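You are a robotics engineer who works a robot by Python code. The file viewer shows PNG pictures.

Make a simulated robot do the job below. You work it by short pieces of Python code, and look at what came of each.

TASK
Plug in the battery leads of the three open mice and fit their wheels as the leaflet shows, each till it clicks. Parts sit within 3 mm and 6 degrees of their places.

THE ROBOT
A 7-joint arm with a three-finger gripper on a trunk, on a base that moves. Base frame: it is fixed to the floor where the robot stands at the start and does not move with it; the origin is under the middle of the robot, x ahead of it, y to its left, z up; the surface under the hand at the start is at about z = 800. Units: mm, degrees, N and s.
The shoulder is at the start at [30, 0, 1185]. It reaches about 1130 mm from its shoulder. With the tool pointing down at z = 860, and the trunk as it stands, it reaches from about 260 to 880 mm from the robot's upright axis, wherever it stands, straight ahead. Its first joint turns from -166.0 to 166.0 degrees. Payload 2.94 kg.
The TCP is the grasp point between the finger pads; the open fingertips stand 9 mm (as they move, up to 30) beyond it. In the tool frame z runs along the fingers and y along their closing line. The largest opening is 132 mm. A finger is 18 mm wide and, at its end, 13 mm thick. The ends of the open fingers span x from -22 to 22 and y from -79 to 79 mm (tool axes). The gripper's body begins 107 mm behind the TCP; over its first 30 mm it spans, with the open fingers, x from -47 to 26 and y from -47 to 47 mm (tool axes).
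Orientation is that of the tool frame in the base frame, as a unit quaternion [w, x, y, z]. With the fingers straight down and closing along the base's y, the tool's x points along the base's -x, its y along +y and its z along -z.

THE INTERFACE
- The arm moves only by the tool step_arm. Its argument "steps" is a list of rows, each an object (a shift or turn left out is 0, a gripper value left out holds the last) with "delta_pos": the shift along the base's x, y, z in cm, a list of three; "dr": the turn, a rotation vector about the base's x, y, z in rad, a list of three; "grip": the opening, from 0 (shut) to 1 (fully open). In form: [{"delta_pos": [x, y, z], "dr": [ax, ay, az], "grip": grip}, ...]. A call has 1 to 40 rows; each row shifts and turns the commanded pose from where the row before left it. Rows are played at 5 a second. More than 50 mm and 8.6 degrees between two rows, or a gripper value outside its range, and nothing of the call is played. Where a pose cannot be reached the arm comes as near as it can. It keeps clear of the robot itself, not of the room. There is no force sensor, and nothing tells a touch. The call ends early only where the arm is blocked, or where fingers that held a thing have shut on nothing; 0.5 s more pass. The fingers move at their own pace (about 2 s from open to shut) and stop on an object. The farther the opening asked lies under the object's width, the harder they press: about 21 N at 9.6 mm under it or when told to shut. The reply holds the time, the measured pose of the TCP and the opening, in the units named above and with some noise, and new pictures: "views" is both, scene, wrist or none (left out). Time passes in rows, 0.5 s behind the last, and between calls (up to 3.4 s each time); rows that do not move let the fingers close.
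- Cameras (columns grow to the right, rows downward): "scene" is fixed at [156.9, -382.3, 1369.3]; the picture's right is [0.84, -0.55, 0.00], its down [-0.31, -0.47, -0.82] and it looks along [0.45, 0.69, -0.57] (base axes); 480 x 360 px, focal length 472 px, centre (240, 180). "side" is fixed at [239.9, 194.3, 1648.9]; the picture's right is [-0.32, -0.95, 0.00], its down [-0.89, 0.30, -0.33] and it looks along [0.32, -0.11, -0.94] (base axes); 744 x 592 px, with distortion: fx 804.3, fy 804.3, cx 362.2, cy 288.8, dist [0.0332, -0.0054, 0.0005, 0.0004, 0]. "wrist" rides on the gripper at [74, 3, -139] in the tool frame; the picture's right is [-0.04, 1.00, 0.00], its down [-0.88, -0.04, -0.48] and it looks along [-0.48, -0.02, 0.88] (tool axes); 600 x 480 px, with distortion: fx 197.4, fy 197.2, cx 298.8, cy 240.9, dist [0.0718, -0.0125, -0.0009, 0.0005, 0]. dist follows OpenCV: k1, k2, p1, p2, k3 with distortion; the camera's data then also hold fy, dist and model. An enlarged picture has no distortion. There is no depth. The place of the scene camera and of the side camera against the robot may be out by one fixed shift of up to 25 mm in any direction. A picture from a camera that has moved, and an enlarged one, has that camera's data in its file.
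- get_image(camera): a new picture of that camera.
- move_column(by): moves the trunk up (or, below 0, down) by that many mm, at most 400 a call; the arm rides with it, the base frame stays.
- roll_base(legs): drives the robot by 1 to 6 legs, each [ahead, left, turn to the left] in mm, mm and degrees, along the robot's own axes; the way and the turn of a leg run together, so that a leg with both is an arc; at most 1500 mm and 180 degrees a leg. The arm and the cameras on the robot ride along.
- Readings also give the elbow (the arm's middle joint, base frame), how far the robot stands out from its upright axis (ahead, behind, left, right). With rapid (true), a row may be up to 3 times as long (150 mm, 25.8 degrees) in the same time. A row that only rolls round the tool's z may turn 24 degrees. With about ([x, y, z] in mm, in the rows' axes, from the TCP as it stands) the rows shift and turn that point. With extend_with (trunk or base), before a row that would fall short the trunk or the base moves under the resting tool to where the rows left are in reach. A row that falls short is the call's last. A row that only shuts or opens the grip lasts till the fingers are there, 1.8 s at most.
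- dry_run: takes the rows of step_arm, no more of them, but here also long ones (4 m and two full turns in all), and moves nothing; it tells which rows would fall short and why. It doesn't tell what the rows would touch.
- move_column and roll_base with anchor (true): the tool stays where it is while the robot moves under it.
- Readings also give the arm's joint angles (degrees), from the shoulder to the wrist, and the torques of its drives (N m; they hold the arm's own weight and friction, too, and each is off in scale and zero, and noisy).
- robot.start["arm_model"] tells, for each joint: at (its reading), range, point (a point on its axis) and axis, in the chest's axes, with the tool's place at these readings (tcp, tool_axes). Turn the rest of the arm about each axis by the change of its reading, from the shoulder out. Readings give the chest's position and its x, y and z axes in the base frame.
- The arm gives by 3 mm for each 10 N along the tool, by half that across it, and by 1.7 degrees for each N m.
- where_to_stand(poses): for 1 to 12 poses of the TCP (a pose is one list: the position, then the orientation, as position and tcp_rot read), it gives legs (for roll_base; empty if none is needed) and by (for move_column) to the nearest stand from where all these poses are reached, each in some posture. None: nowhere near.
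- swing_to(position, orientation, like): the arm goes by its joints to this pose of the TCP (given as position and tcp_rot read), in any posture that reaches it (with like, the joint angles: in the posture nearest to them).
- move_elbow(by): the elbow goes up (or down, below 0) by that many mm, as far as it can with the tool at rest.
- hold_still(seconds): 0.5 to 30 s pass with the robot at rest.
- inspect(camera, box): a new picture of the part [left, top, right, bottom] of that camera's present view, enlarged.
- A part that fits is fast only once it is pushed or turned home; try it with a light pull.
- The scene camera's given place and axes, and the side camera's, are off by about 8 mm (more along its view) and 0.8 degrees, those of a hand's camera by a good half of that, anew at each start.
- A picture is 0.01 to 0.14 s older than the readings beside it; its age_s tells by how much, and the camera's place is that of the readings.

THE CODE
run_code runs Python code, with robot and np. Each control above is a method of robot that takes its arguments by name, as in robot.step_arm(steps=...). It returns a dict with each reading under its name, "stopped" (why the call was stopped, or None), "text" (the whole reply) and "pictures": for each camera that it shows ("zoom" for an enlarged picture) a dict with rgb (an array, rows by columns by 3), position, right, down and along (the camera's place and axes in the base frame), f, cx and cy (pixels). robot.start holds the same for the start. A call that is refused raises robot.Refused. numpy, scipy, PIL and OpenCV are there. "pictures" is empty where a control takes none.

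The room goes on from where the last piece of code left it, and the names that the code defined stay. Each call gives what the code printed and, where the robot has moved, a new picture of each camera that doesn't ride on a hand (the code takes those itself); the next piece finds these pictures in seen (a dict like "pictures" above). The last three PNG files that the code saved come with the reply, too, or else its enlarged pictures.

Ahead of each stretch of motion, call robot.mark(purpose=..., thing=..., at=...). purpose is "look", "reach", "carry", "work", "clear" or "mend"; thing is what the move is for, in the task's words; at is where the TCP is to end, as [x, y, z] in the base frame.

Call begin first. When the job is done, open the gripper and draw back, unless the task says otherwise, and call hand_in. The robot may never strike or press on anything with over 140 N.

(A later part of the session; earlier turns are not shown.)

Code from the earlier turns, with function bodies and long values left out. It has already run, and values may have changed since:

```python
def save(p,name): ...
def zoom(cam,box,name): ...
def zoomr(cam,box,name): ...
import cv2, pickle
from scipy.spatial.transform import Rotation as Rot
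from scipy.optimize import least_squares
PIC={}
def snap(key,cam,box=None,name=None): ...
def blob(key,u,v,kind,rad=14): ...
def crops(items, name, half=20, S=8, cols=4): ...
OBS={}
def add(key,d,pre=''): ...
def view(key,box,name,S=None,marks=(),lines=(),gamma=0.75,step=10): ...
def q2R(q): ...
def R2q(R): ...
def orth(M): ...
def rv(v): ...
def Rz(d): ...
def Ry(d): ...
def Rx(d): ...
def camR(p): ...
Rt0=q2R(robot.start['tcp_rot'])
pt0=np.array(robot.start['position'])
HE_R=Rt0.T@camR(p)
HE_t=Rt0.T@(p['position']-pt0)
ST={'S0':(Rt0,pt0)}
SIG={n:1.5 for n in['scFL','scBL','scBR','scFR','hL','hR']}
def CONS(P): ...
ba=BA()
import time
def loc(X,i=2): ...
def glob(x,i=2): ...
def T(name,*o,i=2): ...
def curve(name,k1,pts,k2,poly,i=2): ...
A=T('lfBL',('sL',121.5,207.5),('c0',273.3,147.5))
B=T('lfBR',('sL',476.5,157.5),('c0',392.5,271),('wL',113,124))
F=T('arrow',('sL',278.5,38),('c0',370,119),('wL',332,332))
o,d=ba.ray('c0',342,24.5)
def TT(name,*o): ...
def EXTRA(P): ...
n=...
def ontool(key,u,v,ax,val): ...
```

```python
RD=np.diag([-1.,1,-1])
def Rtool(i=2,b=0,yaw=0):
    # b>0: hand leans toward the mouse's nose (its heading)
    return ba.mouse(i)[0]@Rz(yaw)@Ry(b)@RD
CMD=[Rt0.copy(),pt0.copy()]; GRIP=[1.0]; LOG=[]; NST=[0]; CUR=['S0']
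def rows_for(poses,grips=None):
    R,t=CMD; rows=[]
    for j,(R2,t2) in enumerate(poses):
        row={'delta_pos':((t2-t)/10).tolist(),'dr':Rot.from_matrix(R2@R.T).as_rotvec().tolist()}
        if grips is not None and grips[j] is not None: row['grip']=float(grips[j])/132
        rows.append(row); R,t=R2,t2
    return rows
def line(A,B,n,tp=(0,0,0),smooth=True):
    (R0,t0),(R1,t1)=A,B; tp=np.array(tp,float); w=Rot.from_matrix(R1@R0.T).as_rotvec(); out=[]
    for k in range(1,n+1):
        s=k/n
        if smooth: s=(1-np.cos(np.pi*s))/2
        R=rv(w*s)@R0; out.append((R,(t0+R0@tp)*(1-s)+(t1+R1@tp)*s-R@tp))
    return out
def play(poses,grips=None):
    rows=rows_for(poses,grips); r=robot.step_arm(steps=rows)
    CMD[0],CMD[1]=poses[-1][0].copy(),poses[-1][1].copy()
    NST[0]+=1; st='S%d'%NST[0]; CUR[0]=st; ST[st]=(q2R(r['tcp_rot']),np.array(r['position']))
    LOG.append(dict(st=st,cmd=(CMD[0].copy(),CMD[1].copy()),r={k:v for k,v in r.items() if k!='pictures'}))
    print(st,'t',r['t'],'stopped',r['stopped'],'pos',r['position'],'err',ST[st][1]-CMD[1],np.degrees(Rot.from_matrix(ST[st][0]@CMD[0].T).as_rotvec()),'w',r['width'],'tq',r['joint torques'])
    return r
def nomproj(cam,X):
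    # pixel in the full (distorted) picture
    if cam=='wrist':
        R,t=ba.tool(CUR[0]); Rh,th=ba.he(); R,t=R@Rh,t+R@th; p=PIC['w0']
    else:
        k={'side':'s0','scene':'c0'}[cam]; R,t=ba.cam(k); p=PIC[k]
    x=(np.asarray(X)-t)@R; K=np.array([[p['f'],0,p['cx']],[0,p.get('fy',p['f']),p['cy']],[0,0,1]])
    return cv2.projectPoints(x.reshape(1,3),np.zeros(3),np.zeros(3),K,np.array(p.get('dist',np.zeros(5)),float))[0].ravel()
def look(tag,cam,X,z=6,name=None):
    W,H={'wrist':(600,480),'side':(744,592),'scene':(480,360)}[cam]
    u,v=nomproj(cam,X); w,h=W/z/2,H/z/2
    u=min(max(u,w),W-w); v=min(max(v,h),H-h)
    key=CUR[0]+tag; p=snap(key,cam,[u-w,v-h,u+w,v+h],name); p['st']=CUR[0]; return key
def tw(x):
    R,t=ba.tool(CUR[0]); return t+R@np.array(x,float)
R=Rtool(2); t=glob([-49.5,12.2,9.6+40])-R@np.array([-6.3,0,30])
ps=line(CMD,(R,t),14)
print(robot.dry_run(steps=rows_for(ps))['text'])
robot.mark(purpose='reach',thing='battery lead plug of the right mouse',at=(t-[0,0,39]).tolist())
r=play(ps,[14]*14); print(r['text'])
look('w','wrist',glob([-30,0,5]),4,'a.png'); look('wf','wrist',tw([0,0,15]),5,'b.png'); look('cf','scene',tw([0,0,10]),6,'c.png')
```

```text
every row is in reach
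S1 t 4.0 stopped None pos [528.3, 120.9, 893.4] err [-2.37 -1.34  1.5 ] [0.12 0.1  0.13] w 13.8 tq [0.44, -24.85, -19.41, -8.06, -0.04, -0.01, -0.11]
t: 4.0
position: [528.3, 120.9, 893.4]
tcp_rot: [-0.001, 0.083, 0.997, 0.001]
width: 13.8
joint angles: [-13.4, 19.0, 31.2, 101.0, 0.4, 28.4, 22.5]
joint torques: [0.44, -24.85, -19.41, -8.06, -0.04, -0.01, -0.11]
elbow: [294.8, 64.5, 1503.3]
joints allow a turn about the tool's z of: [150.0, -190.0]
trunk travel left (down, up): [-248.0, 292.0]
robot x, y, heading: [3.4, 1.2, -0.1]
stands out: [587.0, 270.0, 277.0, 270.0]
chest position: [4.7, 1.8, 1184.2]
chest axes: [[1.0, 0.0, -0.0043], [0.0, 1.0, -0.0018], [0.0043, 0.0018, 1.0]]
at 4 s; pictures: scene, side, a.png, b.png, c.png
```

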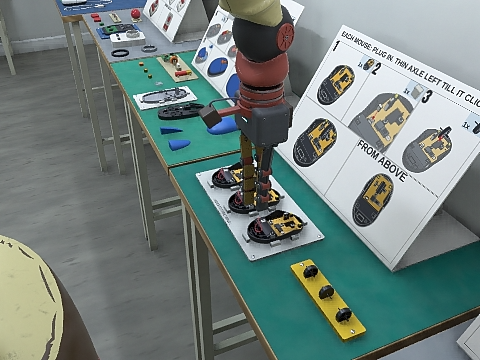

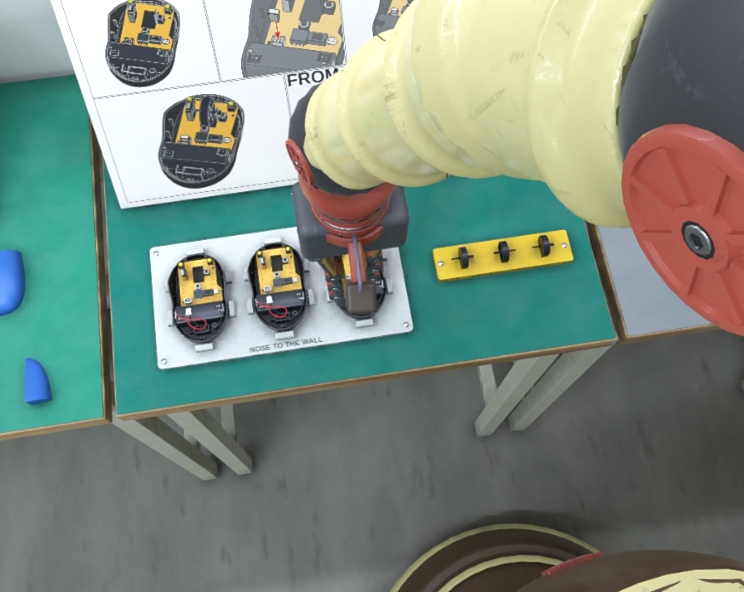

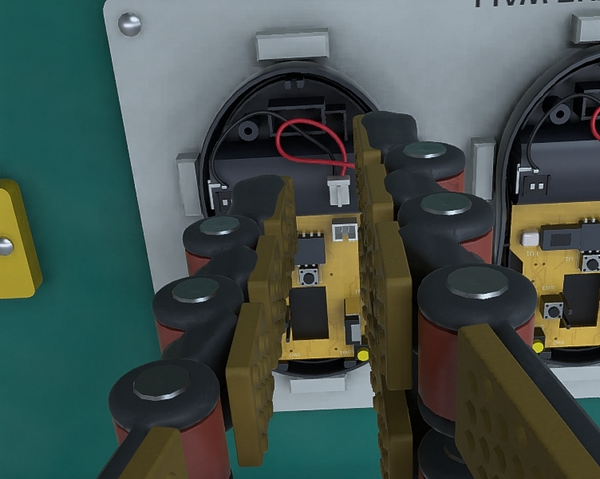

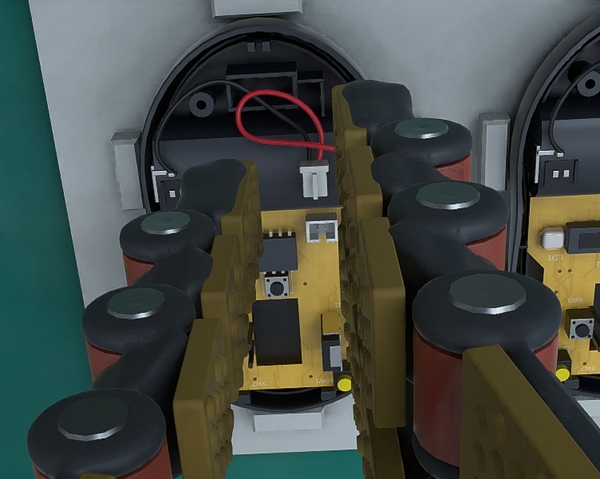

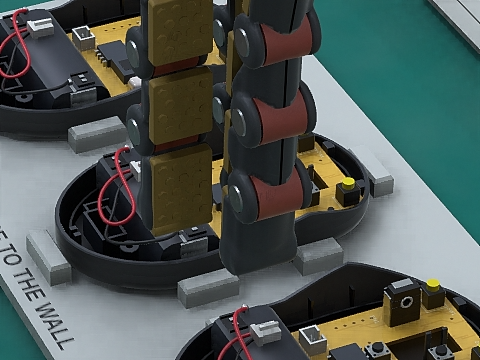

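```python
def camtool(key):
    p=PIC[key]; R=camR(p)@HE_R.T; return R,p['position']-R@HE_t
Rc,tc=camtool('S1w'); print('cam-derived minus cmd',tc-CMD[1],np.degrees(Rot.from_matrix(Rc@CMD[0].T).as_rotvec()))
print(ST['S1'][0].T@(PIC['S1w']['position']-ST['S1'][1]))
view('s0m1',[230,50,540,345],'a.png',step=20,S=3.2); view('s0m1',[230,300,540,590],'b.png',step=20,S=3.2)
snap('s0t','side',[225,305,349,404],'c.png')['st']='S0'
```

```text
cam-derived minus cmd [-1.78 -1.7   3.29] [ 0.14  0.09 -0.08]
[  74.86    2.25 -139.83]
at 4 s; pictures: a.png, b.png, c.png
```

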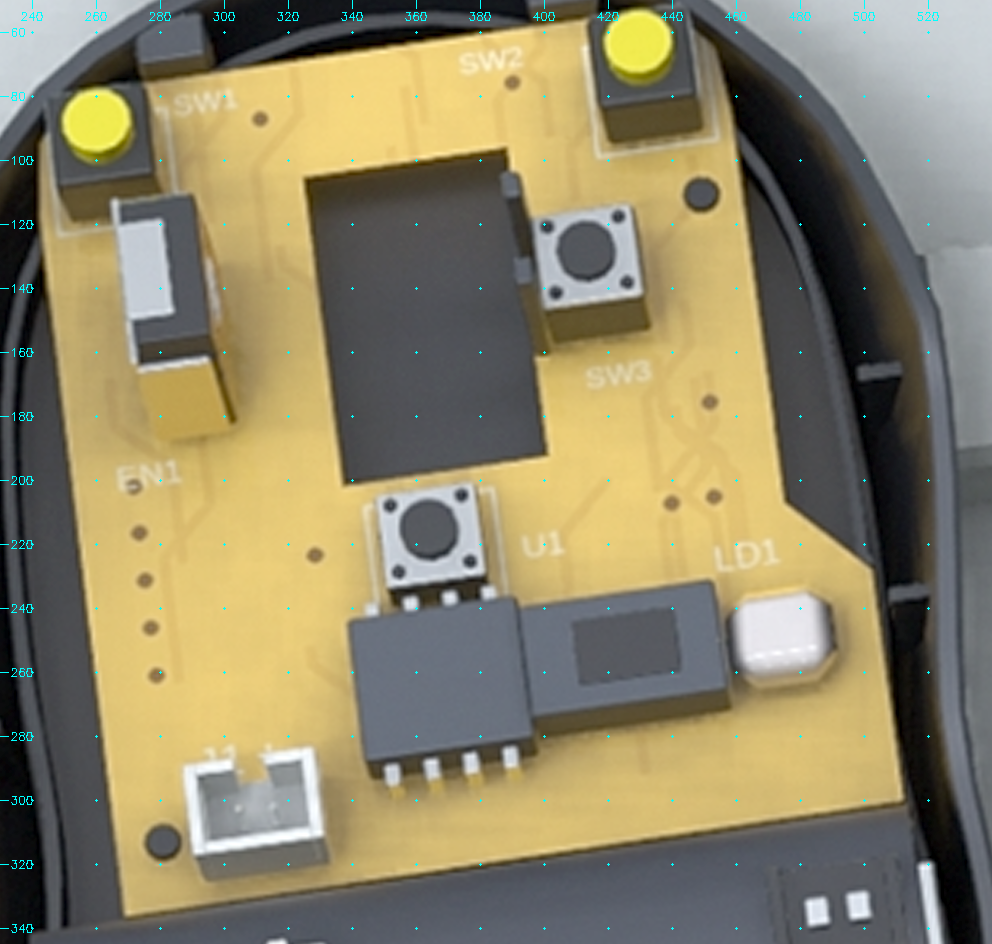

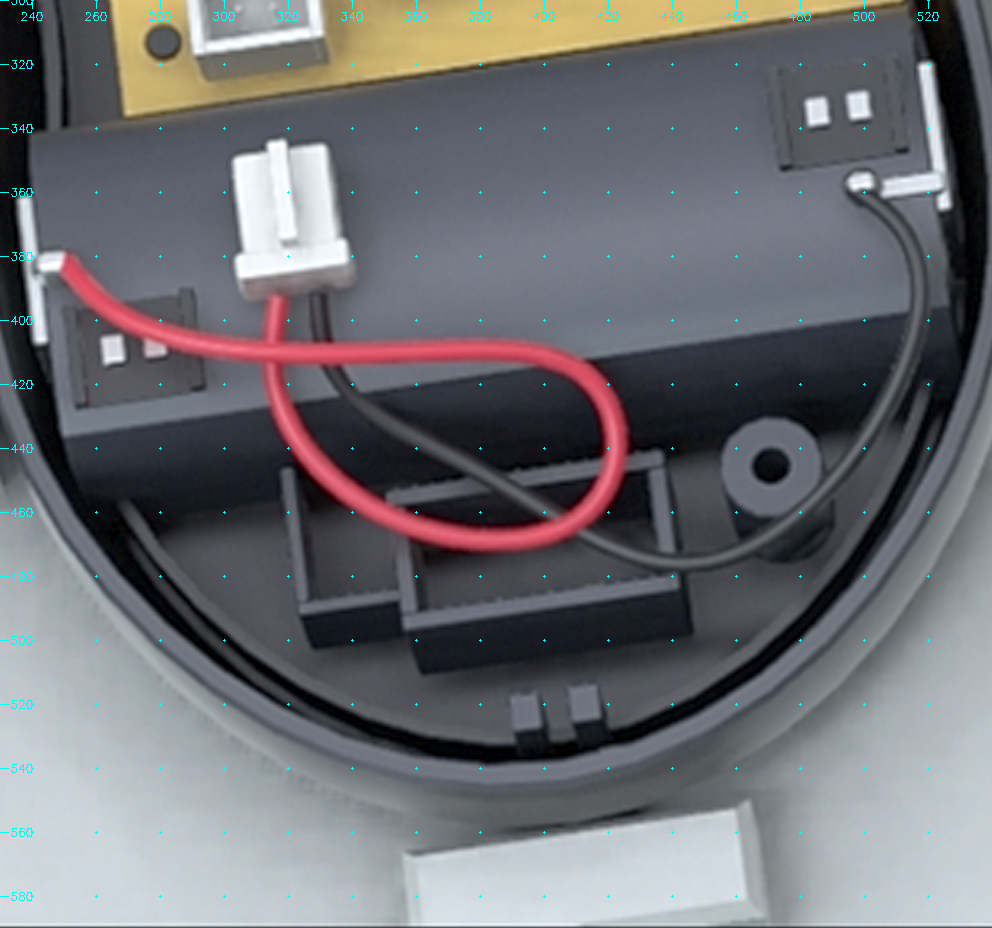

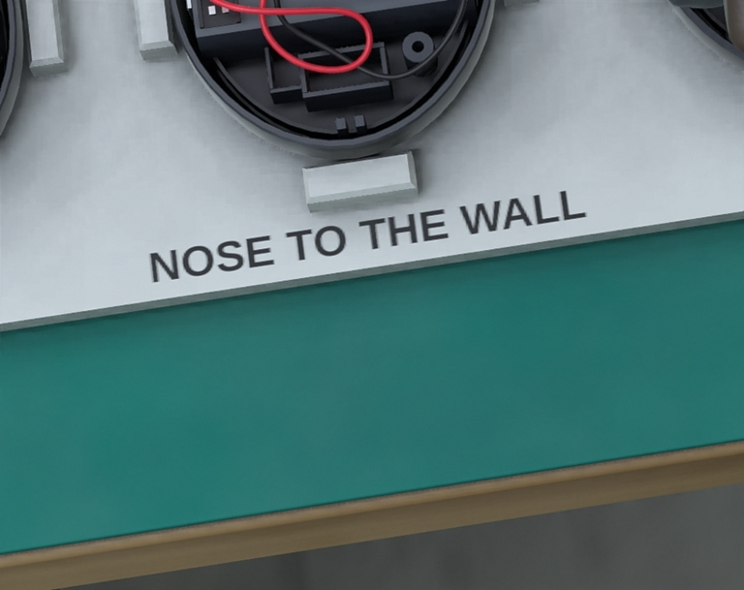

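```python
TPL={}  # name -> (refkey,u,v,z guess,radius mm)
for n,(u,v,z,r) in dict(v1=(311.3,87,0,1.3),v2=(390,75.7,0,1.3),v3=(451.8,175.6,0,1.3),v4=(446.5,206,0,2.2),v5=(328.4,223.4,0,1.4),v6=(274.4,223.8,0,2.3),v7=(278,253.5,0,2.3),
    tSW3=(423,167,0,2.2),tU1=(399.5,220.5,0,1.8),tEN=(276,199,0,2.2),d1=(449.2,110.5,0,1.8),d2=(280.8,313,0,1.6),s3=(413,128.3,6.3,2.4),sc=(364,215.4,3.8,2.4),
    yL=(*OBS[('s0m1','m1.yL')],7.7,2.4),yR=(*OBS[('s0m1','m1.yR')],7.7,2.4),post=(470.7,445.3,4,2.4),bR=(491.8,333.7,9.7,2.4),bL=(265,409,9.7,1.4),win=(425.7,251.8,2.9,3.3),
    cBL=(337.3,201.4,0,1.3),cBR=(401.2,191.8,0,1.6),cFL=(325,105.6,0,1.6),cFR=(388.5,96.3,0,1.2),ePFR=(281,118,12.8,1.1),ePBR=(284.7,147.6,12.8,1.1),notch=(475.5,206.5,0,1.5),
    tabs=(403.5,521,0,3.0),rcv=(357.5,493.5,4,1.5)).items(): TPL['L:'+n]=('s0m1',u,v,z,r)
for n,(u,v) in dict(txO=(195,262),txE=(259,251),txO2=(330,242),txH=(403,231),txA=(513,213),txL=(570,208)).items(): TPL['W:'+n]=('s0t',u,v,-7,3.2)
for pn,(k,u,v,z,r) in TPL.items():
    n=('m1.' if pn[0]=='L' else '')+pn[2:]; OBS[(k,n)]=(u,v)
    if pn not in ba.P:
        X=ba.onz(k,u,v,ba.P['mz'][0]+z); ba.P[pn]=loc(X,1) if pn[0]=='L' else X
def gray(key):
    p=PIC[key]
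    if '_g' not in p: p['_g']=np.asarray(p['rgb']).astype(np.float32).mean(2)
    return p['_g']
def match(key,n,srch=14):
    pn=ba.pname(n); k0,u0,v0,z,r=TPL[pn]
    X=ba.world(n); X0=ba.world('m1.'+pn[2:]) if pn[0]=='L' else X
    R,t=ba.cam(key)
    if (X-t)@R[:,2]<30: return None
    sq=np.array([[-r,-r,0],[r,-r,0],[r,r,0],[-r,r,0]])@ba.mouse(1)[0].T
    c=ba.proj(key,X); a=ba.proj(key,X+sq)-c; b=ba.proj(k0,X0+sq)-ba.proj(k0,X0)+[u0,v0]
    h=int(np.ceil(np.abs(a).max()))+1; g=gray(key); H,W=g.shape
    if not(h<c[0]<W-h-1 and h<c[1]<H-h-1): return None
    M=cv2.getPerspectiveTransform((a+h).astype(np.float32),b.astype(np.float32))
    sc=np.sqrt(cv2.contourArea(b.astype(np.float32))/cv2.contourArea(a.astype(np.float32)))
    g0=gray(k0)
    if sc>1.2: g0=cv2.GaussianBlur(g0,(0,0),0.45*sc)
    tp=cv2.warpPerspective(g0,M,(2*h+1,2*h+1),flags=cv2.INTER_CUBIC|cv2.WARP_INVERSE_MAP)
    mk=np.zeros(tp.shape,np.uint8); cv2.fillConvexPoly(mk,np.round(a+h).astype(np.int32),1)
    if mk.sum()<40: return None
    ci=np.round(c).astype(int); pad=h+srch; gp=cv2.copyMakeBorder(g,pad,pad,pad,pad,cv2.BORDER_REPLICATE)
    win=gp[ci[1]:ci[1]+2*pad+1,ci[0]:ci[0]+2*pad+1]
    s=np.nan_to_num(cv2.matchTemplate(win,tp,cv2.TM_CCOEFF_NORMED,mask=mk),nan=0,posinf=0,neginf=0)
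    j,i=np.unravel_index(s.argmax(),s.shape)
    if i in(0,2*srch) or j in(0,2*srch): return None
    w=win[j:j+2*h+1,i:i+2*h+1][mk>0]; tt=tp[mk>0]
    ratio=(w.std()/w.mean())/(tt.std()/tt.mean())
    if not(0.55<ratio<2.2) or not(0.4<w.mean()/tt.mean()<1.5): return None
    sub=lambda a,b,c_:0.5*(a-c_)/(a-2*b+c_)
    return ci[0]-srch+i+sub(*s[j,i-1:i+2]),ci[1]-srch+j+sub(*s[j-1:j+2,i]),float(s[j,i])
def track(key,srch=14,thr=0.86):
    out={}
    for pn in TPL:
        for n in (['m%d.%s'%(i,pn[2:]) for i in range(3)] if pn[0]=='L' else [pn[2:]]):
            m=match(key,n,srch)
            if m and m[2]>thr: out[n]=m
    return out
for key in['s0m0','s0m2','w0a','c0m0','c0m1','c0m2']:
    o=track(key,4)
    if key[0]=='c': o={n:m for n,m in o.items() if n[3:] not in('s3','sc','yL','yR','tabs','rcv')}
    print(key,len(o))
    for n,m in o.items(): OBS[(key,n)]=m[:2]; SIG[(key,n)]=0.35
look('w2','wrist',glob([-30,-10,5],1),4); look('w3','wrist',glob([-90,-10,-5],1),4); look('w4','wrist',glob([-27,-150,0],2),4,'c.png')
for key in['S1w','S1wf','S1w2','S1w3']:
    o=track(key,25); print(key,{n:(np.array(m[:2])-ba.proj(key,ba.world(n))).round(1).tolist()+[round(m[2],2)] for n,m in o.items()})
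view('S1wf',[110,60,500,340],'a.png',step=20,gamma=.6); view('S1cf',[110,60,330,290],'b.png',step=20,gamma=.6)
```

```text
s0m0 33
s0m2 27
w0a 45
c0m0 12
c0m1 20
c0m2 10
S1w {'m1.v2': [1.9, -4.0, 0.9], 'm2.v2': [3.5, -3.0, 0.86], 'm1.v4': [1.9, -3.7, 0.93], 'm2.v5': [3.2, -3.1, 0.95], 'm1.tSW3': [5.9, -1.9, 0.88], 'm1.tU1': [2.1, -3.9, 0.9], 'm1.s3': [1.7, -4.2, 0.87], 'm2.sc': [3.5, -2.9, 0.9], 'm2.yL': [3.0, -3.3, 0.93], 'm1.post': [1.8, -3.0, 0.94], 'm2.post': [3.7, -2.2, 0.95], 'm1.bR': [3.0, -3.4, 0.95], 'm2.cBL': [3.1, -2.9, 0.98], 'm1.cBR': [1.8, -3.8, 0.96], 'm2.cFL': [3.1, -3.4, 0.97], 'm1.cFR': [1.7, -4.3, 0.95], 'm2.ePFR': [3.2, -3.5, 0.97], 'm2.ePBR': [3.0, -2.9, 0.93], 'm1.notch': [1.9, -3.8, 0.98], 'm2.rcv': [3.7, -2.2, 0.88]}
S1wf {'m2.v1': [4.0, -4.3, 0.95], 'm1.v2': [2.3, -5.2, 0.93], 'm2.v2': [4.3, -3.9, 0.89], 'm1.v4': [2.4, -4.7, 0.9], 'm2.v5': [4.1, -4.0, 0.9], 'm1.tSW3': [2.4, -4.8, 0.91], 'm1.s3': [2.2, -5.4, 0.9], 'm2.sc': [4.3, -3.9, 0.92], 'm2.yL': [3.8, -4.3, 0.88], 'm2.post': [4.7, -2.9, 0.95], 'm1.bR': [3.8, -4.6, 0.92], 'm2.cBL': [4.0, -3.8, 0.99], 'm2.cFL': [4.0, -4.3, 0.97], 'm1.cFR': [2.0, -5.1, 0.96], 'm2.cFR': [-4.2, -1.7, 0.92], 'm2.ePFR': [4.1, -4.6, 0.94], 'm2.ePBR': [4.1, -3.7, 0.98], 'm1.notch': [2.5, -4.7, 0.98], 'm2.rcv': [4.7, -2.9, 0.91]}
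S1w2 {'m1.v1': [1.6, -4.2, 0.94], 'm1.v2': [2.0, -4.1, 0.92], 'm0.v3': [-0.3, -4.6, 0.97], 'm0.v4': [-0.4, -4.4, 0.93], 'm1.v5': [1.5, -4.0, 0.95], 'm2.v5': [3.2, -3.1, 0.95], 'm1.v6': [2.6, -12.8, 0.92], 'm1.v7': [0.0, 4.6, 0.93], 'm0.tSW3': [3.4, -3.1, 0.9], 'm1.tSW3': [2.0, -2.0, 0.89], 'm1.tU1': [1.9, -3.8, 0.93], 'm1.tEN': [1.3, -4.0, 0.91], 'm0.d1': [-0.3, -4.6, 0.93], 'm1.sc': [1.5, -3.9, 0.91], 'm2.sc': [3.5, -2.9, 0.9], 'm2.yL': [3.1, -3.4, 0.93], 'm1.post': [1.8, -3.0, 0.95], 'm1.bR': [3.0, -3.6, 0.9], 'm1.bL': [2.4, -3.8, 0.89], 'm1.win': [2.9, -3.6, 0.89], 'm1.cBL': [1.8, -3.9, 0.93], 'm2.cBL': [3.2, -2.9, 0.98], 'm1.cBR': [1.7, -3.7, 0.97], 'm1.cFL': [1.4, -4.2, 0.97], 'm2.cFL': [3.1, -3.4, 0.98], 'm0.cFR': [-0.4, -5.1, 0.94], 'm1.cFR': [1.8, -4.2, 0.97], 'm1.ePFR': [1.3, -4.2, 0.95], 'm2.ePFR': [3.3, -3.5, 0.96], 'm1.ePBR': [1.7, -4.3, 0.95], 'm2.ePBR': [3.1, -3.1, 0.96], 'm0.notch': [-0.3, -4.8, 0.96], 'm1.notch': [2.2, -3.3, 0.97], 'm2.rcv': [3.7, -2.4, 0.9]}
S1w3 {'m1.post': [1.9, -3.0, 0.93], 'm1.bR': [3.1, -3.4, 0.95], 'm1.bL': [2.6, -3.9, 0.91], 'm2.rcv': [3.5, -2.2, 0.91], 'txO': [1.0, -3.1, 0.94], 'txE': [1.2, -2.9, 0.97], 'txO2': [1.7, -2.8, 0.94], 'txH': [2.0, -2.7, 0.97], 'txA': [2.4, -2.6, 0.97], 'txL': [2.7, -2.5, 0.96]}
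at 4 s; pictures: c.png, a.png, b.png
```

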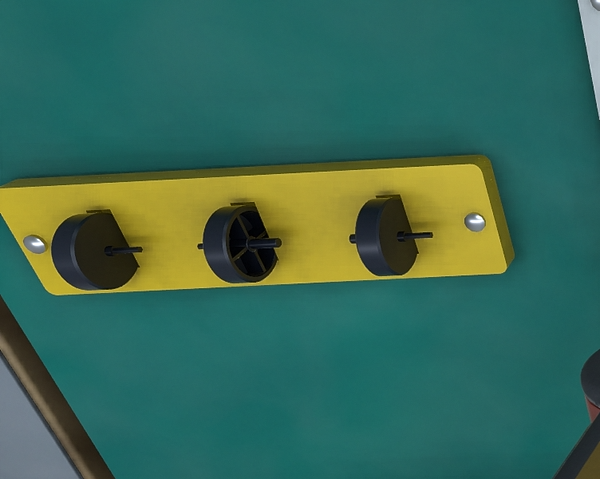

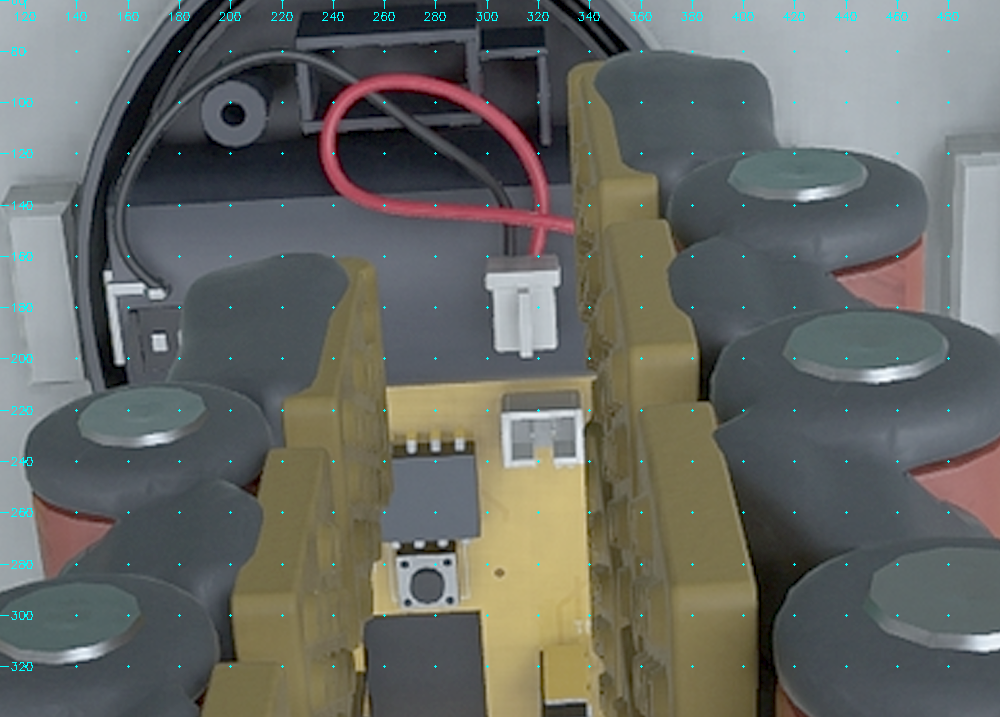

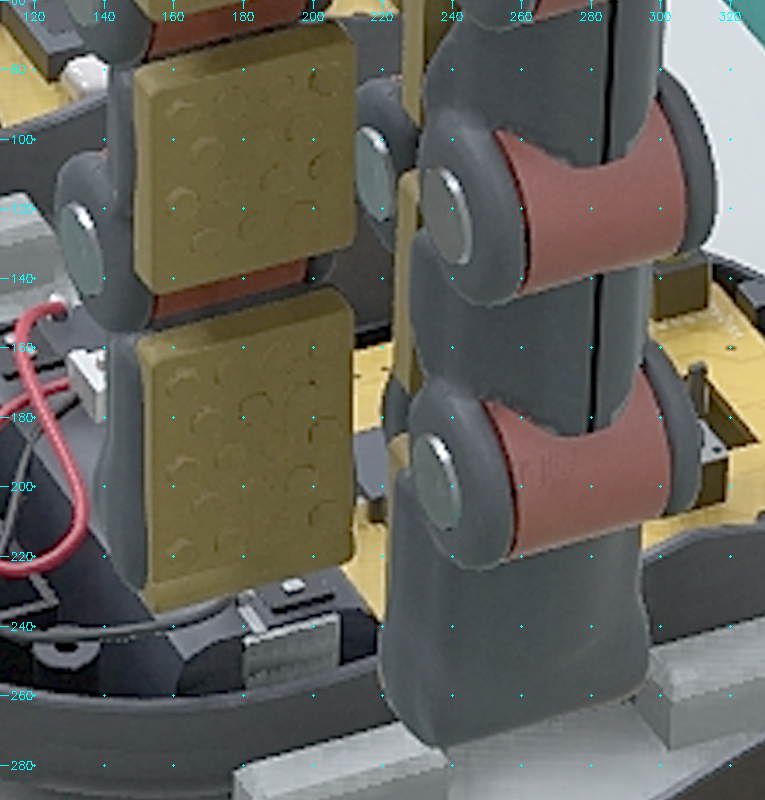

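```python
STSIG=[.12,.12,.12,.7,.7,.7]
def pnp(st,obs,sig=0.35):
    keys=sorted({k for k,n in obs}); D={k:(np.array([ba.world(n) for kk,n in obs if kk==k]),np.array([m[:2] for (kk,n),m in obs.items() if kk==k])) for k in keys}
    def res(x):
        P=dict(ba.P); P['st:'+st]=x
        e=np.vstack([ba.proj(k,D[k][0],P)-D[k][1] for k in keys])/sig
        return np.concatenate([e.ravel(),x/np.array(STSIG)/2])
    r=least_squares(res,ba.P.get('st:'+st,np.zeros(6)),loss='soft_l1'); r=least_squares(res,r.x,loss='cauchy',f_scale=2)
    ba.P['st:'+st]=r.x
def locate(keys,keep=True):
    st=PIC[keys[0]]['st']
    for sr,thr in((30,.88),(3,.84)):
        obs={(k,n):m for k in keys for n,m in track(k,sr,thr).items()}
        pnp(st,obs)
    e={kn:np.linalg.norm(ba.proj(kn[0],ba.world(kn[1]))-m[:2]) for kn,m in obs.items()}
    good=[kn for kn in obs if e[kn]<1.8]; seen_=set()
    if keep:
        for kn in good:
            if kn[1] in seen_: continue
            seen_.add(kn[1]); OBS[kn]=obs[kn][:2]; SIG[kn]=.35
    print('located',st,len(good),'of',len(obs),'rms',round(float(np.sqrt(np.mean([e[k]**2 for k in good]))),2),'corr',ba.P['st:'+st])
locate(['S1wf','S1w','S1w2','S1w3'])
add('S1w4',dict(hL=(475,222),hR=(35,244))); add('S1w',dict(scBR=(130,24)))
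add('S1wf',dict(kFR=(306.6,242.7),kFL=(337.3,242.2),kBR=(305.8,220.6),kBL=(337.3,220.0),pBR=(299.8,165.3),pBL=(328.3,164.8),pFR=(303,197.3),pFL=(327.4,197),ribF=(315.5,199.7),ribB=(315,174)),'m2.')
add('S1wf',dict(nP1=(421,127.5),nP2=(448,195),nT1=(165.5,220.5),nT2=(134.5,300),nA=(335,85.5)),'t.')
add('S1cf',dict(nP1=(133,139),nP2=(128,61),nT1=(235,199),nT2=(238,122.5),nA=(155,236)),'t.')
for (k,n) in OBS:
    if n[:3]=='t.n': SIG[(k,n)]=1.0
del OBS[('S1cf','t.nP2')]
EX0=EXTRA
def EXTRA(P):
    t=lambda n:P['T:n'+n]; L=lambda n:P['L:'+n]
    c=[(t(n)[0]-P['T:o'+n][0])/.1 for n in('P1','P2','T1','T2')]
    c+=[(t('P1')[1]+t('T1')[1])/.3,(t('P1')[2]-t('T1')[2])/.3]
    c+=[L(n)[2]/.05 for n in('v1','v2','v3','v4','v5','v6','v7','tSW3','tU1','tEN','notch')]
    c+=[(L(n)[2]-L('kFL')[2])/.03 for n in('kFR','kBL','kBR')]+[(L('pFL')-L('pFR'))[2]/.05]
    return c+EX0(P)
t=time.time();ba.solve();print(time.time()-t)
for n in('side','scene','wrist','m','st','W:txO','W:h','L:k','L:p','L:r','L:h','L:e','L:f','L:b','T:n'): ba.show(n)
R,t=ba.tool('S1'); print('true-cmd',t-CMD[1],np.degrees(Rot.from_matrix(R@CMD[0].T).as_rotvec()))
for p in [(155,236),(156,228),(212,221),(212,214),(152,162)]: print(p,ontool('S1cf',*p,1,7.4),ontool('S1cf',*p,1,8.4))
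```

```text
located S1 86 of 90 rms 0.38 corr [ 0.28 -0.26 -0.05 -0.22 -1.42  1.22]
cost 162.9 n 369 rms {'S1cf': 2.01, 'S1w': 0.22, 'S1w2': 0.13, 'S1w3': 0.07, 'S1w4': 0.3, 'S1wf': 0.34, 'c0f1': 1.07, 'c0f2': 1.35, 'c0m0': 0.6, 'c0m1': 0.79, 'c0m2': 0.4, 'c0w': 0.37, 's0m0': 0.13, 's0m1': 0.09, 's0m2': 0.24, 's0t': 0.07, 's0w': 0.46, 'sf': 0.56, 'sf2': 0.25, 'w0a': 0.24, 'w0b': 0.4, 'w0c': 0.55, 'w0f2': 0.69}
bad [(('c0m2', 'm2.cFL'), [-2.2, -0.1]), (('c0f2', 't.oP3'), [-1.8, 3.1]), (('c0m0', 'm0.tSW3'), [-2.3, 0.7]), (('c0m0', 'm1.cFL'), [-0.2, 2.2]), (('c0m1', 'm1.cFL'), [-0.2, 2.1]), (('c0m1', 'm2.cFL'), [-2.2, -0.1]), (('c0m1', 'm1.notch'), [3.7, 2.3]), (('S1cf', 't.nP1'), [0.5, -5.6])]
3.310185432434082
side [ 0.27 -0.15  0.08 10.54  7.44  3.13] +- [0.11 0.07 0.1  1.64 1.06 2.54]
scene [ -0.38  -0.22   0.16  -0.11 -11.53 -10.61] +- [0.05 0.1  0.1  1.82 1.94 1.63]
wrist [-0.09 -0.74  0.67 -4.95  3.42 -2.51] +- [0.12 0.08 0.06 0.43 0.25 0.87]
mz [809.74] +- [1.17]
m0 [613.85 275.81  -9.64] +- [0.83 0.89 0.15]
m1 [599.04 188.86  -9.63] +- [0.76 0.67 0.15]
m2 [584.24 101.91  -9.63] +- [0.72 0.55 0.15]
st:S0 [ 0.06  0.01  0.05  0.08  0.09 -0.13] +- [0.06 0.08 0.08 0.55 0.53 0.64]
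st:S1 [ 0.13 -0.12 -0.05 -0.11 -0.08  0.15] +- [0.07 0.08 0.08 0.55 0.53 0.64]
W:txO [511.47 237.37 803.11] +- [0.7  0.77 1.19]
W:txO2 [507.21 212.86 803.12] +- [0.69 0.7  1.19]
W:hL [540.74  12.83 806.49] +- [0.74 0.64 1.24]
W:hR [ 516.71 -127.45  806.49] +- [0.83 0.99 1.23]
L:kBL [-33.33  17.08   4.94] +- [0.2  0.11 0.12]
L:kFL [-27.7   17.03   4.94] +- [0.19 0.11 0.12]
L:kFR [-27.76   9.42   4.94] +- [0.19 0.09 0.12]
L:kBR [-33.39   9.42   4.94] +- [0.2  0.1  0.13]
L:post [-63.16 -12.77   4.22] +- [0.28 0.13 0.26]
L:pBL [-50.53  15.48  13.52] +- [0.25 0.13 0.23]
L:pBR [-50.57   9.06  13.5 ] +- [0.25 0.12 0.23]
L:pBRb [-50.51   9.12   9.82] +- [0.26 0.13 0.25]
L:pFR [-43.16   9.49  13.6 ] +- [0.23 0.11 0.22]
L:pFRb [-43.08   9.49  10.13] +- [0.27 0.12 0.24]
L:pFL [-43.05  14.94  13.61] +- [0.23 0.12 0.22]
L:pcbBL [-34.69  21.85   0.  ] +- [0.21 0.13 0.05]
L:ribF [-42.89  12.25  14.7 ] +- [0.23 0.12 0.23]
L:ribB [-48.89  12.33  14.45] +- [0.25 0.13 0.24]
L:rcv [-68.91   8.97   3.62] +- [0.32 0.14 0.46]
L:hole [-0.   11.6   8.45] +- [0.01 0.13 0.27]
L:eBR [-4.42 11.88 12.75] +- [0.17 0.09 0.22]
L:eFR [ 4.39 11.84 12.89] +- [0.17 0.09 0.23]
L:ePBR [-2.95 13.65 13.11] +- [0.14 0.07 0.1 ]
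L:ePFR [ 3.02 13.64 13.18] +- [0.14 0.06 0.1 ]
L:eBRb [-5.01 11.79  0.01] +- [0.15 0.08 0.05]
L:eFRb [ 5.12 12.03  0.  ] +- [0.23 0.23 0.05]
L:fB [-2.75 -6.56 11.37] +- [0.17 0.08 0.22]
L:fF [ 2.68 -6.5  11.4 ] +- [0.17 0.08 0.22]
L:bR [-44.61 -19.61  10.86] +- [0.22 0.12 0.14]
L:bL [-52.61  23.23  10.97] +- [0.25 0.14 0.23]
T:nP1 [23.26 19.72  0.56] +- [0.25 0.17 0.79]
T:nP2 [ 23.36  20.44 -26.49] +- [0.27 0.19 0.86]
T:nT1 [ 10.42 -19.69   0.33] +- [0.26 0.17 0.77]
T:nT2 [ 10.58 -20.43 -26.08] +- [0.27 0.18 0.76]
T:nA [21.97  7.71 28.92] +- [0.3  0.2  0.84]
true-cmd [-2.48 -1.42  1.64] [ 0.25 -0.01  0.08]
(155, 236) [22.04  7.4  28.65] [21.59  8.4  29.51]
(156, 228) [21.74  7.4  25.87] [21.29  8.4  26.73]
(212, 221) [ 4.24  7.4  28.86] [ 3.75  8.4  29.72]
(212, 214) [ 4.28  7.4  26.32] [ 3.8   8.4  27.18]
(152, 162) [23.06  7.4   2.22] [22.61  8.4   3.04]
at 4 s; pictures: none, as the robot has not moved
```

```python
for kn in [('c0m2','m2.cFL'),('c0m0','m0.tSW3'),('c0m0','m1.cFL'),('c0m1','m1.cFL'),('c0m1','m2.cFL'),('c0m1','m1.notch')]: OBS.pop(kn,None)
OBS[('S1cf','t.nP1')]=(133,137)
def now(): return ba.tool(CUR[0])
def sync():
    R,t=now(); CMD[0],CMD[1]=R.copy(),t.copy()
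def pose(i,x,tp,b=0,yaw=0):
    R=Rtool(i,b,yaw); return R,glob(x,i)-R@np.array(tp,float)
def report(i,tp):
    R,t=now(); Rm=ba.mouse(i)[0]
    e=Rot.from_matrix(Rm.T@R@RD).as_euler('ZYX',degrees=True)
    print('point',loc(t+R@np.array(tp,float),i),'yaw,b,roll',e,'| true-cmd',Rm.T@(t+R@np.array(tp,float)-CMD[1]-CMD[0]@np.array(tp,float)),np.degrees(Rot.from_matrix(R@CMD[0].T).as_rotvec()))
def fix(i,name=None,keep=False):
    j=1 if i!=1 else 2
    ks=[look('w','wrist',tw([0,0,30]),6,name),look('w1','wrist',glob([-30,0,5],i),3),look('w2','wrist',glob([-30,0,5],j),3.5),look('w3','wrist',glob([-90,0,-5],1),3.5)]
    if i==1: ks.append(look('w4','wrist',glob([-30,0,5],0),3.5))
    locate(ks,keep); return ks
GP=[-6.4,0,30]
sync(); tgt=pose(2,[-49.9,12.25,16],GP)
play(line(CMD,tgt,5)); fix(2,'a.png',True); report(2,GP)
look('c','scene',glob([-45,5,12]),6,'b.png')
```

```text
S2 t 5.4 stopped None pos [530.6, 123.3, 854.9] err [-0.18 -0.11 -0.84] [-0.25 -0.21  0.12] w 13.8 tq [0.22, -27.12, -19.33, -6.73, 0.13, -0.12, -0.08]
located S2 89 of 89 rms 0.24 corr [ 0.08  0.06 -0.07  0.55  0.71 -0.54]
point [-49.55  12.83  14.64] yaw,b,roll [ 0.05 -0.18 -0.14] | true-cmd [ 0.35  0.58 -1.36] [-0.16 -0.15  0.05]
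at 5 s; pictures: scene, side, a.png, b.png
```

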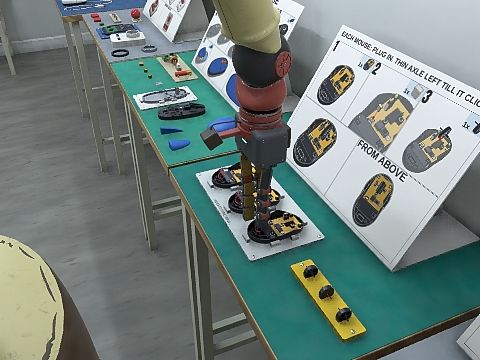

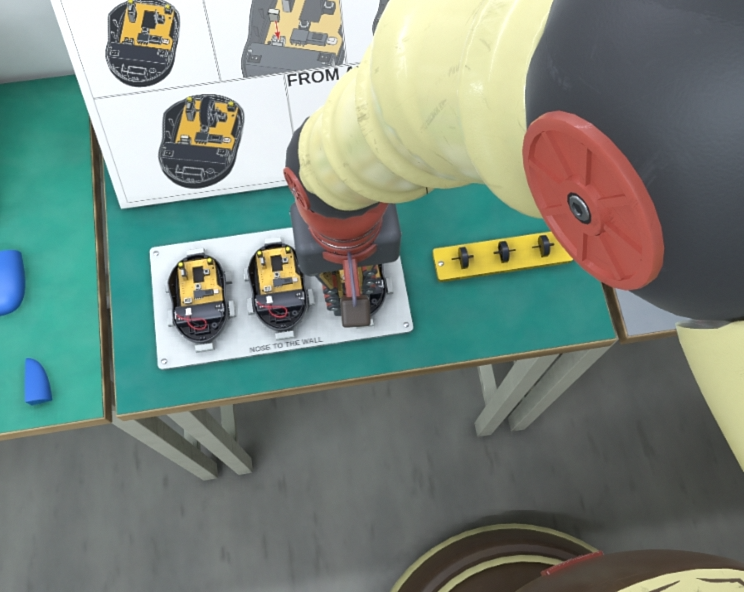

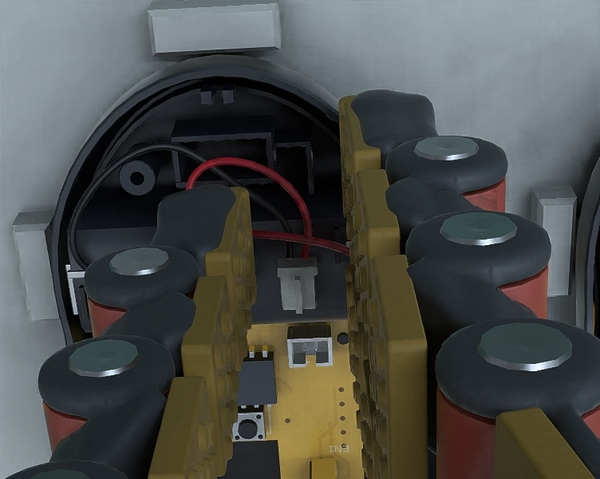

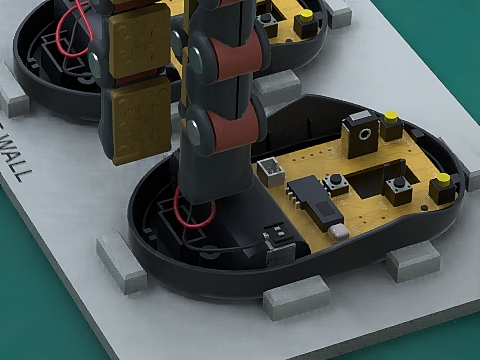

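```python
sync(); tgt=pose(2,[-49.9,12.25,10.6],GP)
play(line(CMD,tgt,3)); fix(2); report(2,GP)
look('c','scene',glob([-45,5,12]),6)
view(CUR[0]+'w',[150,130,400,380],'a.png',step=20,gamma=.55); view(CUR[0]+'c',[90,90,330,270],'b.png',step=20,gamma=.55)
```

```text
S3 t 6.2 stopped None pos [530.7, 123.0, 851.6] err [-0.08 -0.41  1.26] [0.12 0.1  0.12] w 13.8 tq [1.31, -24.59, -18.44, -5.62, -0.02, 0.25, -0.01]
located S3 83 of 83 rms 0.32 corr [-0.01  0.06  0.03  0.73 -0.16 -0.63]
point [-49.26  11.86  11.21] yaw,b,roll [0.14 0.18 0.09] | true-cmd [ 0.64 -0.39  0.61] [0.12 0.16 0.14]
at 6 s; pictures: scene, side, a.png, b.png
```

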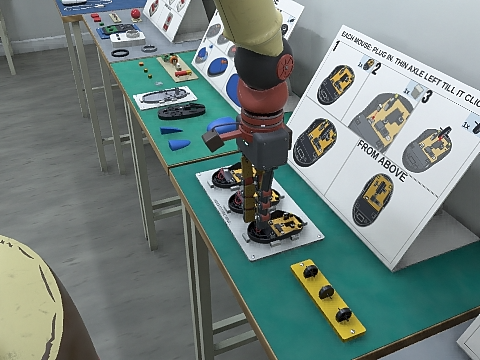

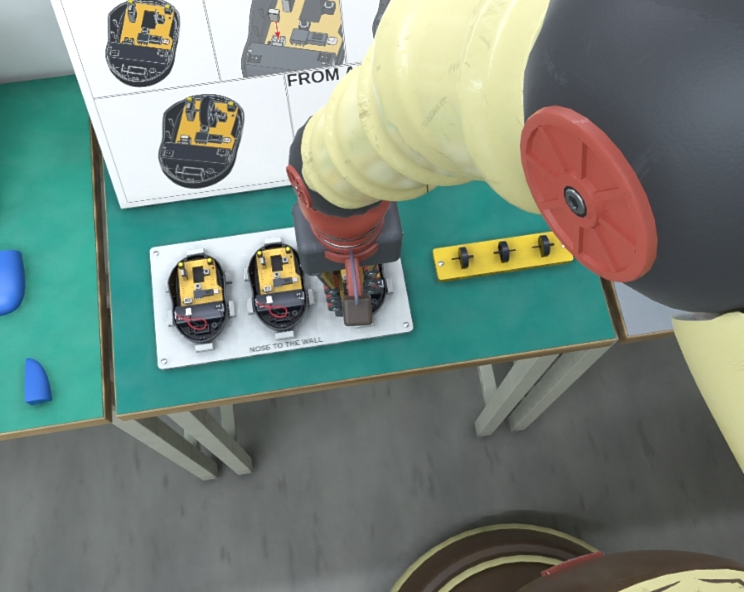

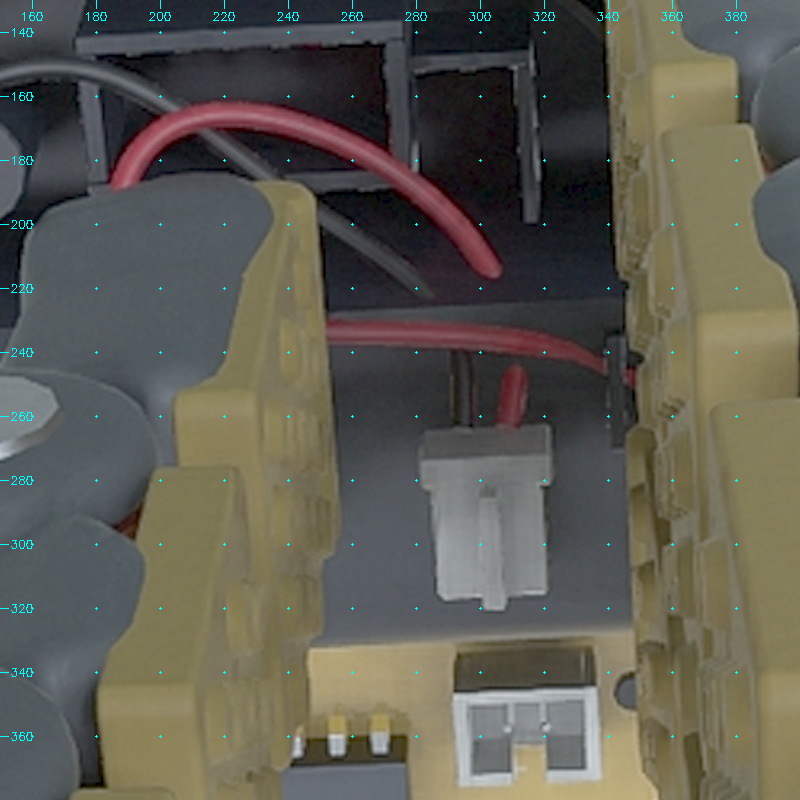

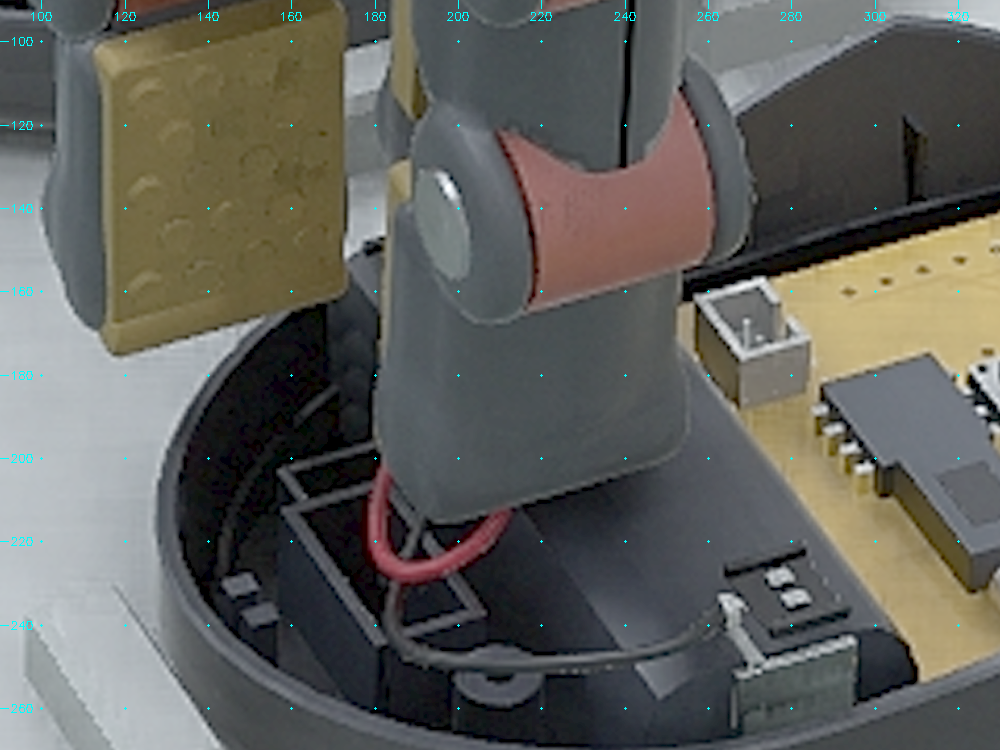

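```python
sync(); tgt=pose(2,[-50.0,12.25,10.3],GP); R,t=now()
tgt=(R,glob([-50.0,12.2,10.3])-R@np.array(GP))
play(line(CMD,tgt,2)); fix(2); report(2,GP)
look('c','scene',glob([-45,5,12]),6)
view(CUR[0]+'w',[150,130,400,380],'a.png',step=20,gamma=.55); view(CUR[0]+'c',[90,90,330,270],'b.png',step=20,gamma=.55)
```

```text
S4 t 6.7 stopped None pos [530.5, 123.1, 851.2] err [-0.26 -0.2   1.14] [-0.   -0.17 -0.03] w 13.8 tq [0.02, -25.68, -17.22, -4.77, -0.02, 0.31, -0.07]
located S4 81 of 82 rms 0.31 corr [ 0.06  0.14  0.    0.72 -0.18 -0.73]
point [-49.47  11.93  10.72] yaw,b,roll [0.12 0.16 0.15] | true-cmd [ 0.53 -0.27  0.42] [ 0.06 -0.03 -0.02]
at 7 s; pictures: scene, side, a.png, b.png
```

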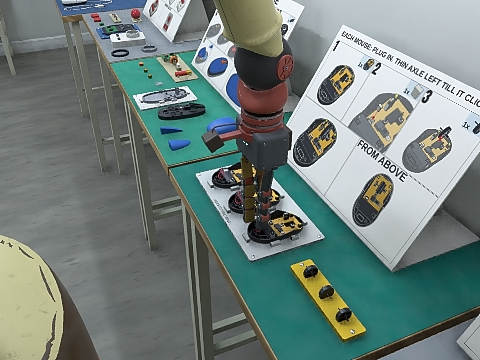

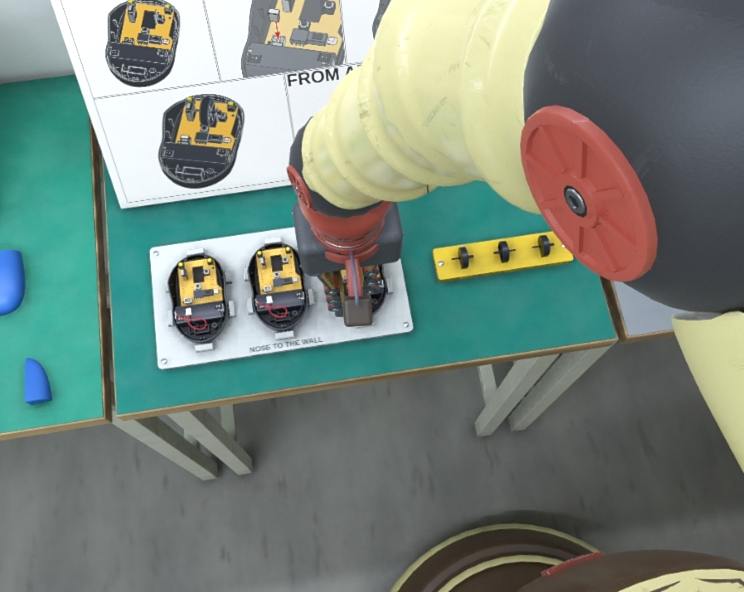

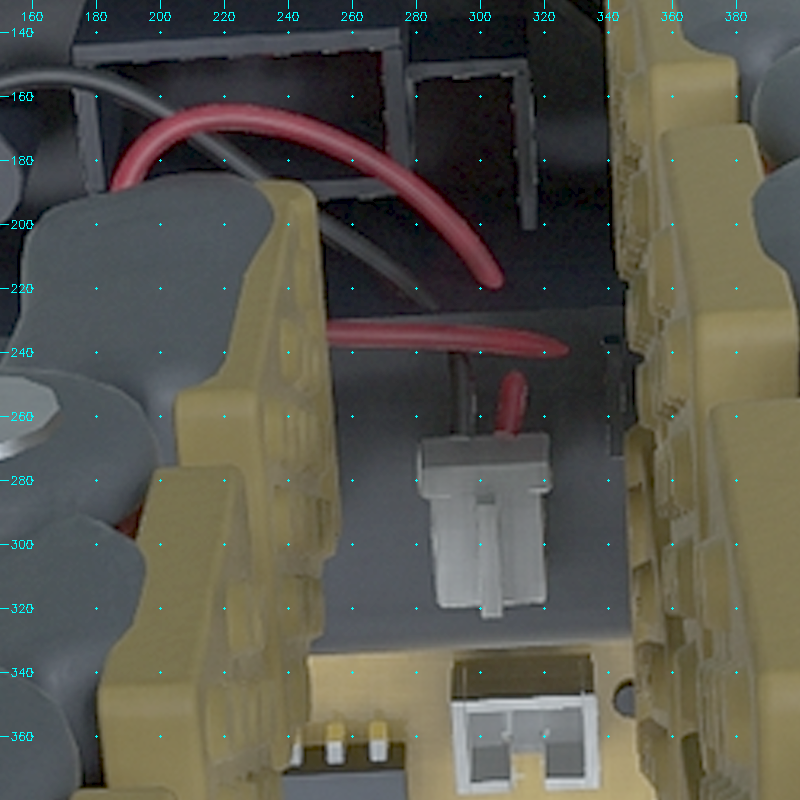

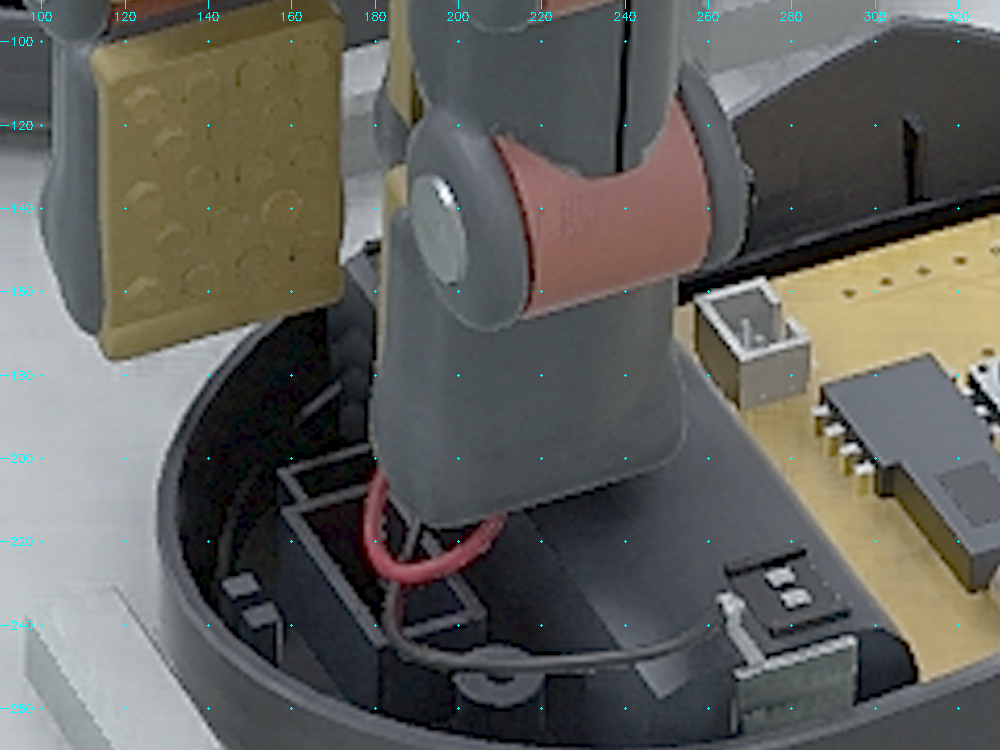

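```python
sync(); R,t=now()
tgt=(R,t+ba.mouse(2)[0]@np.array([-0.3,0.2,-0.5]))
play([tgt,tgt,tgt,tgt],[None,2.5,None,None]); fix(2); report(2,GP)
look('c','scene',glob([-45,5,12]),6)
view(CUR[0]+'w',[150,130,400,380],'a.png',step=20,gamma=.55); view(CUR[0]+'c',[90,90,330,270],'b.png',step=20,gamma=.55); save(PIC[CUR[0]+'w'],'c.png')
```

```text
S5 t 12.4 stopped None pos [529.5, 122.6, 850.3] err [-1.46 -0.57  0.33] [ 0.16 -0.28  0.22] w 6.4 tq [3.18, -24.83, -17.53, -4.59, -0.49, 0.44, -0.05]
located S5 63 of 70 rms 0.24 corr [ 0.1   0.05 -0.19  0.41  1.96 -0.2 ]
point [-50.94  13.49  10.37] yaw,b,roll [ 0.15 -0.02  0.44] | true-cmd [-1.17  1.35  0.15] [ 0.26 -0.23  0.03]
at 12 s; pictures: scene, side, a.png, b.png, c.png
```

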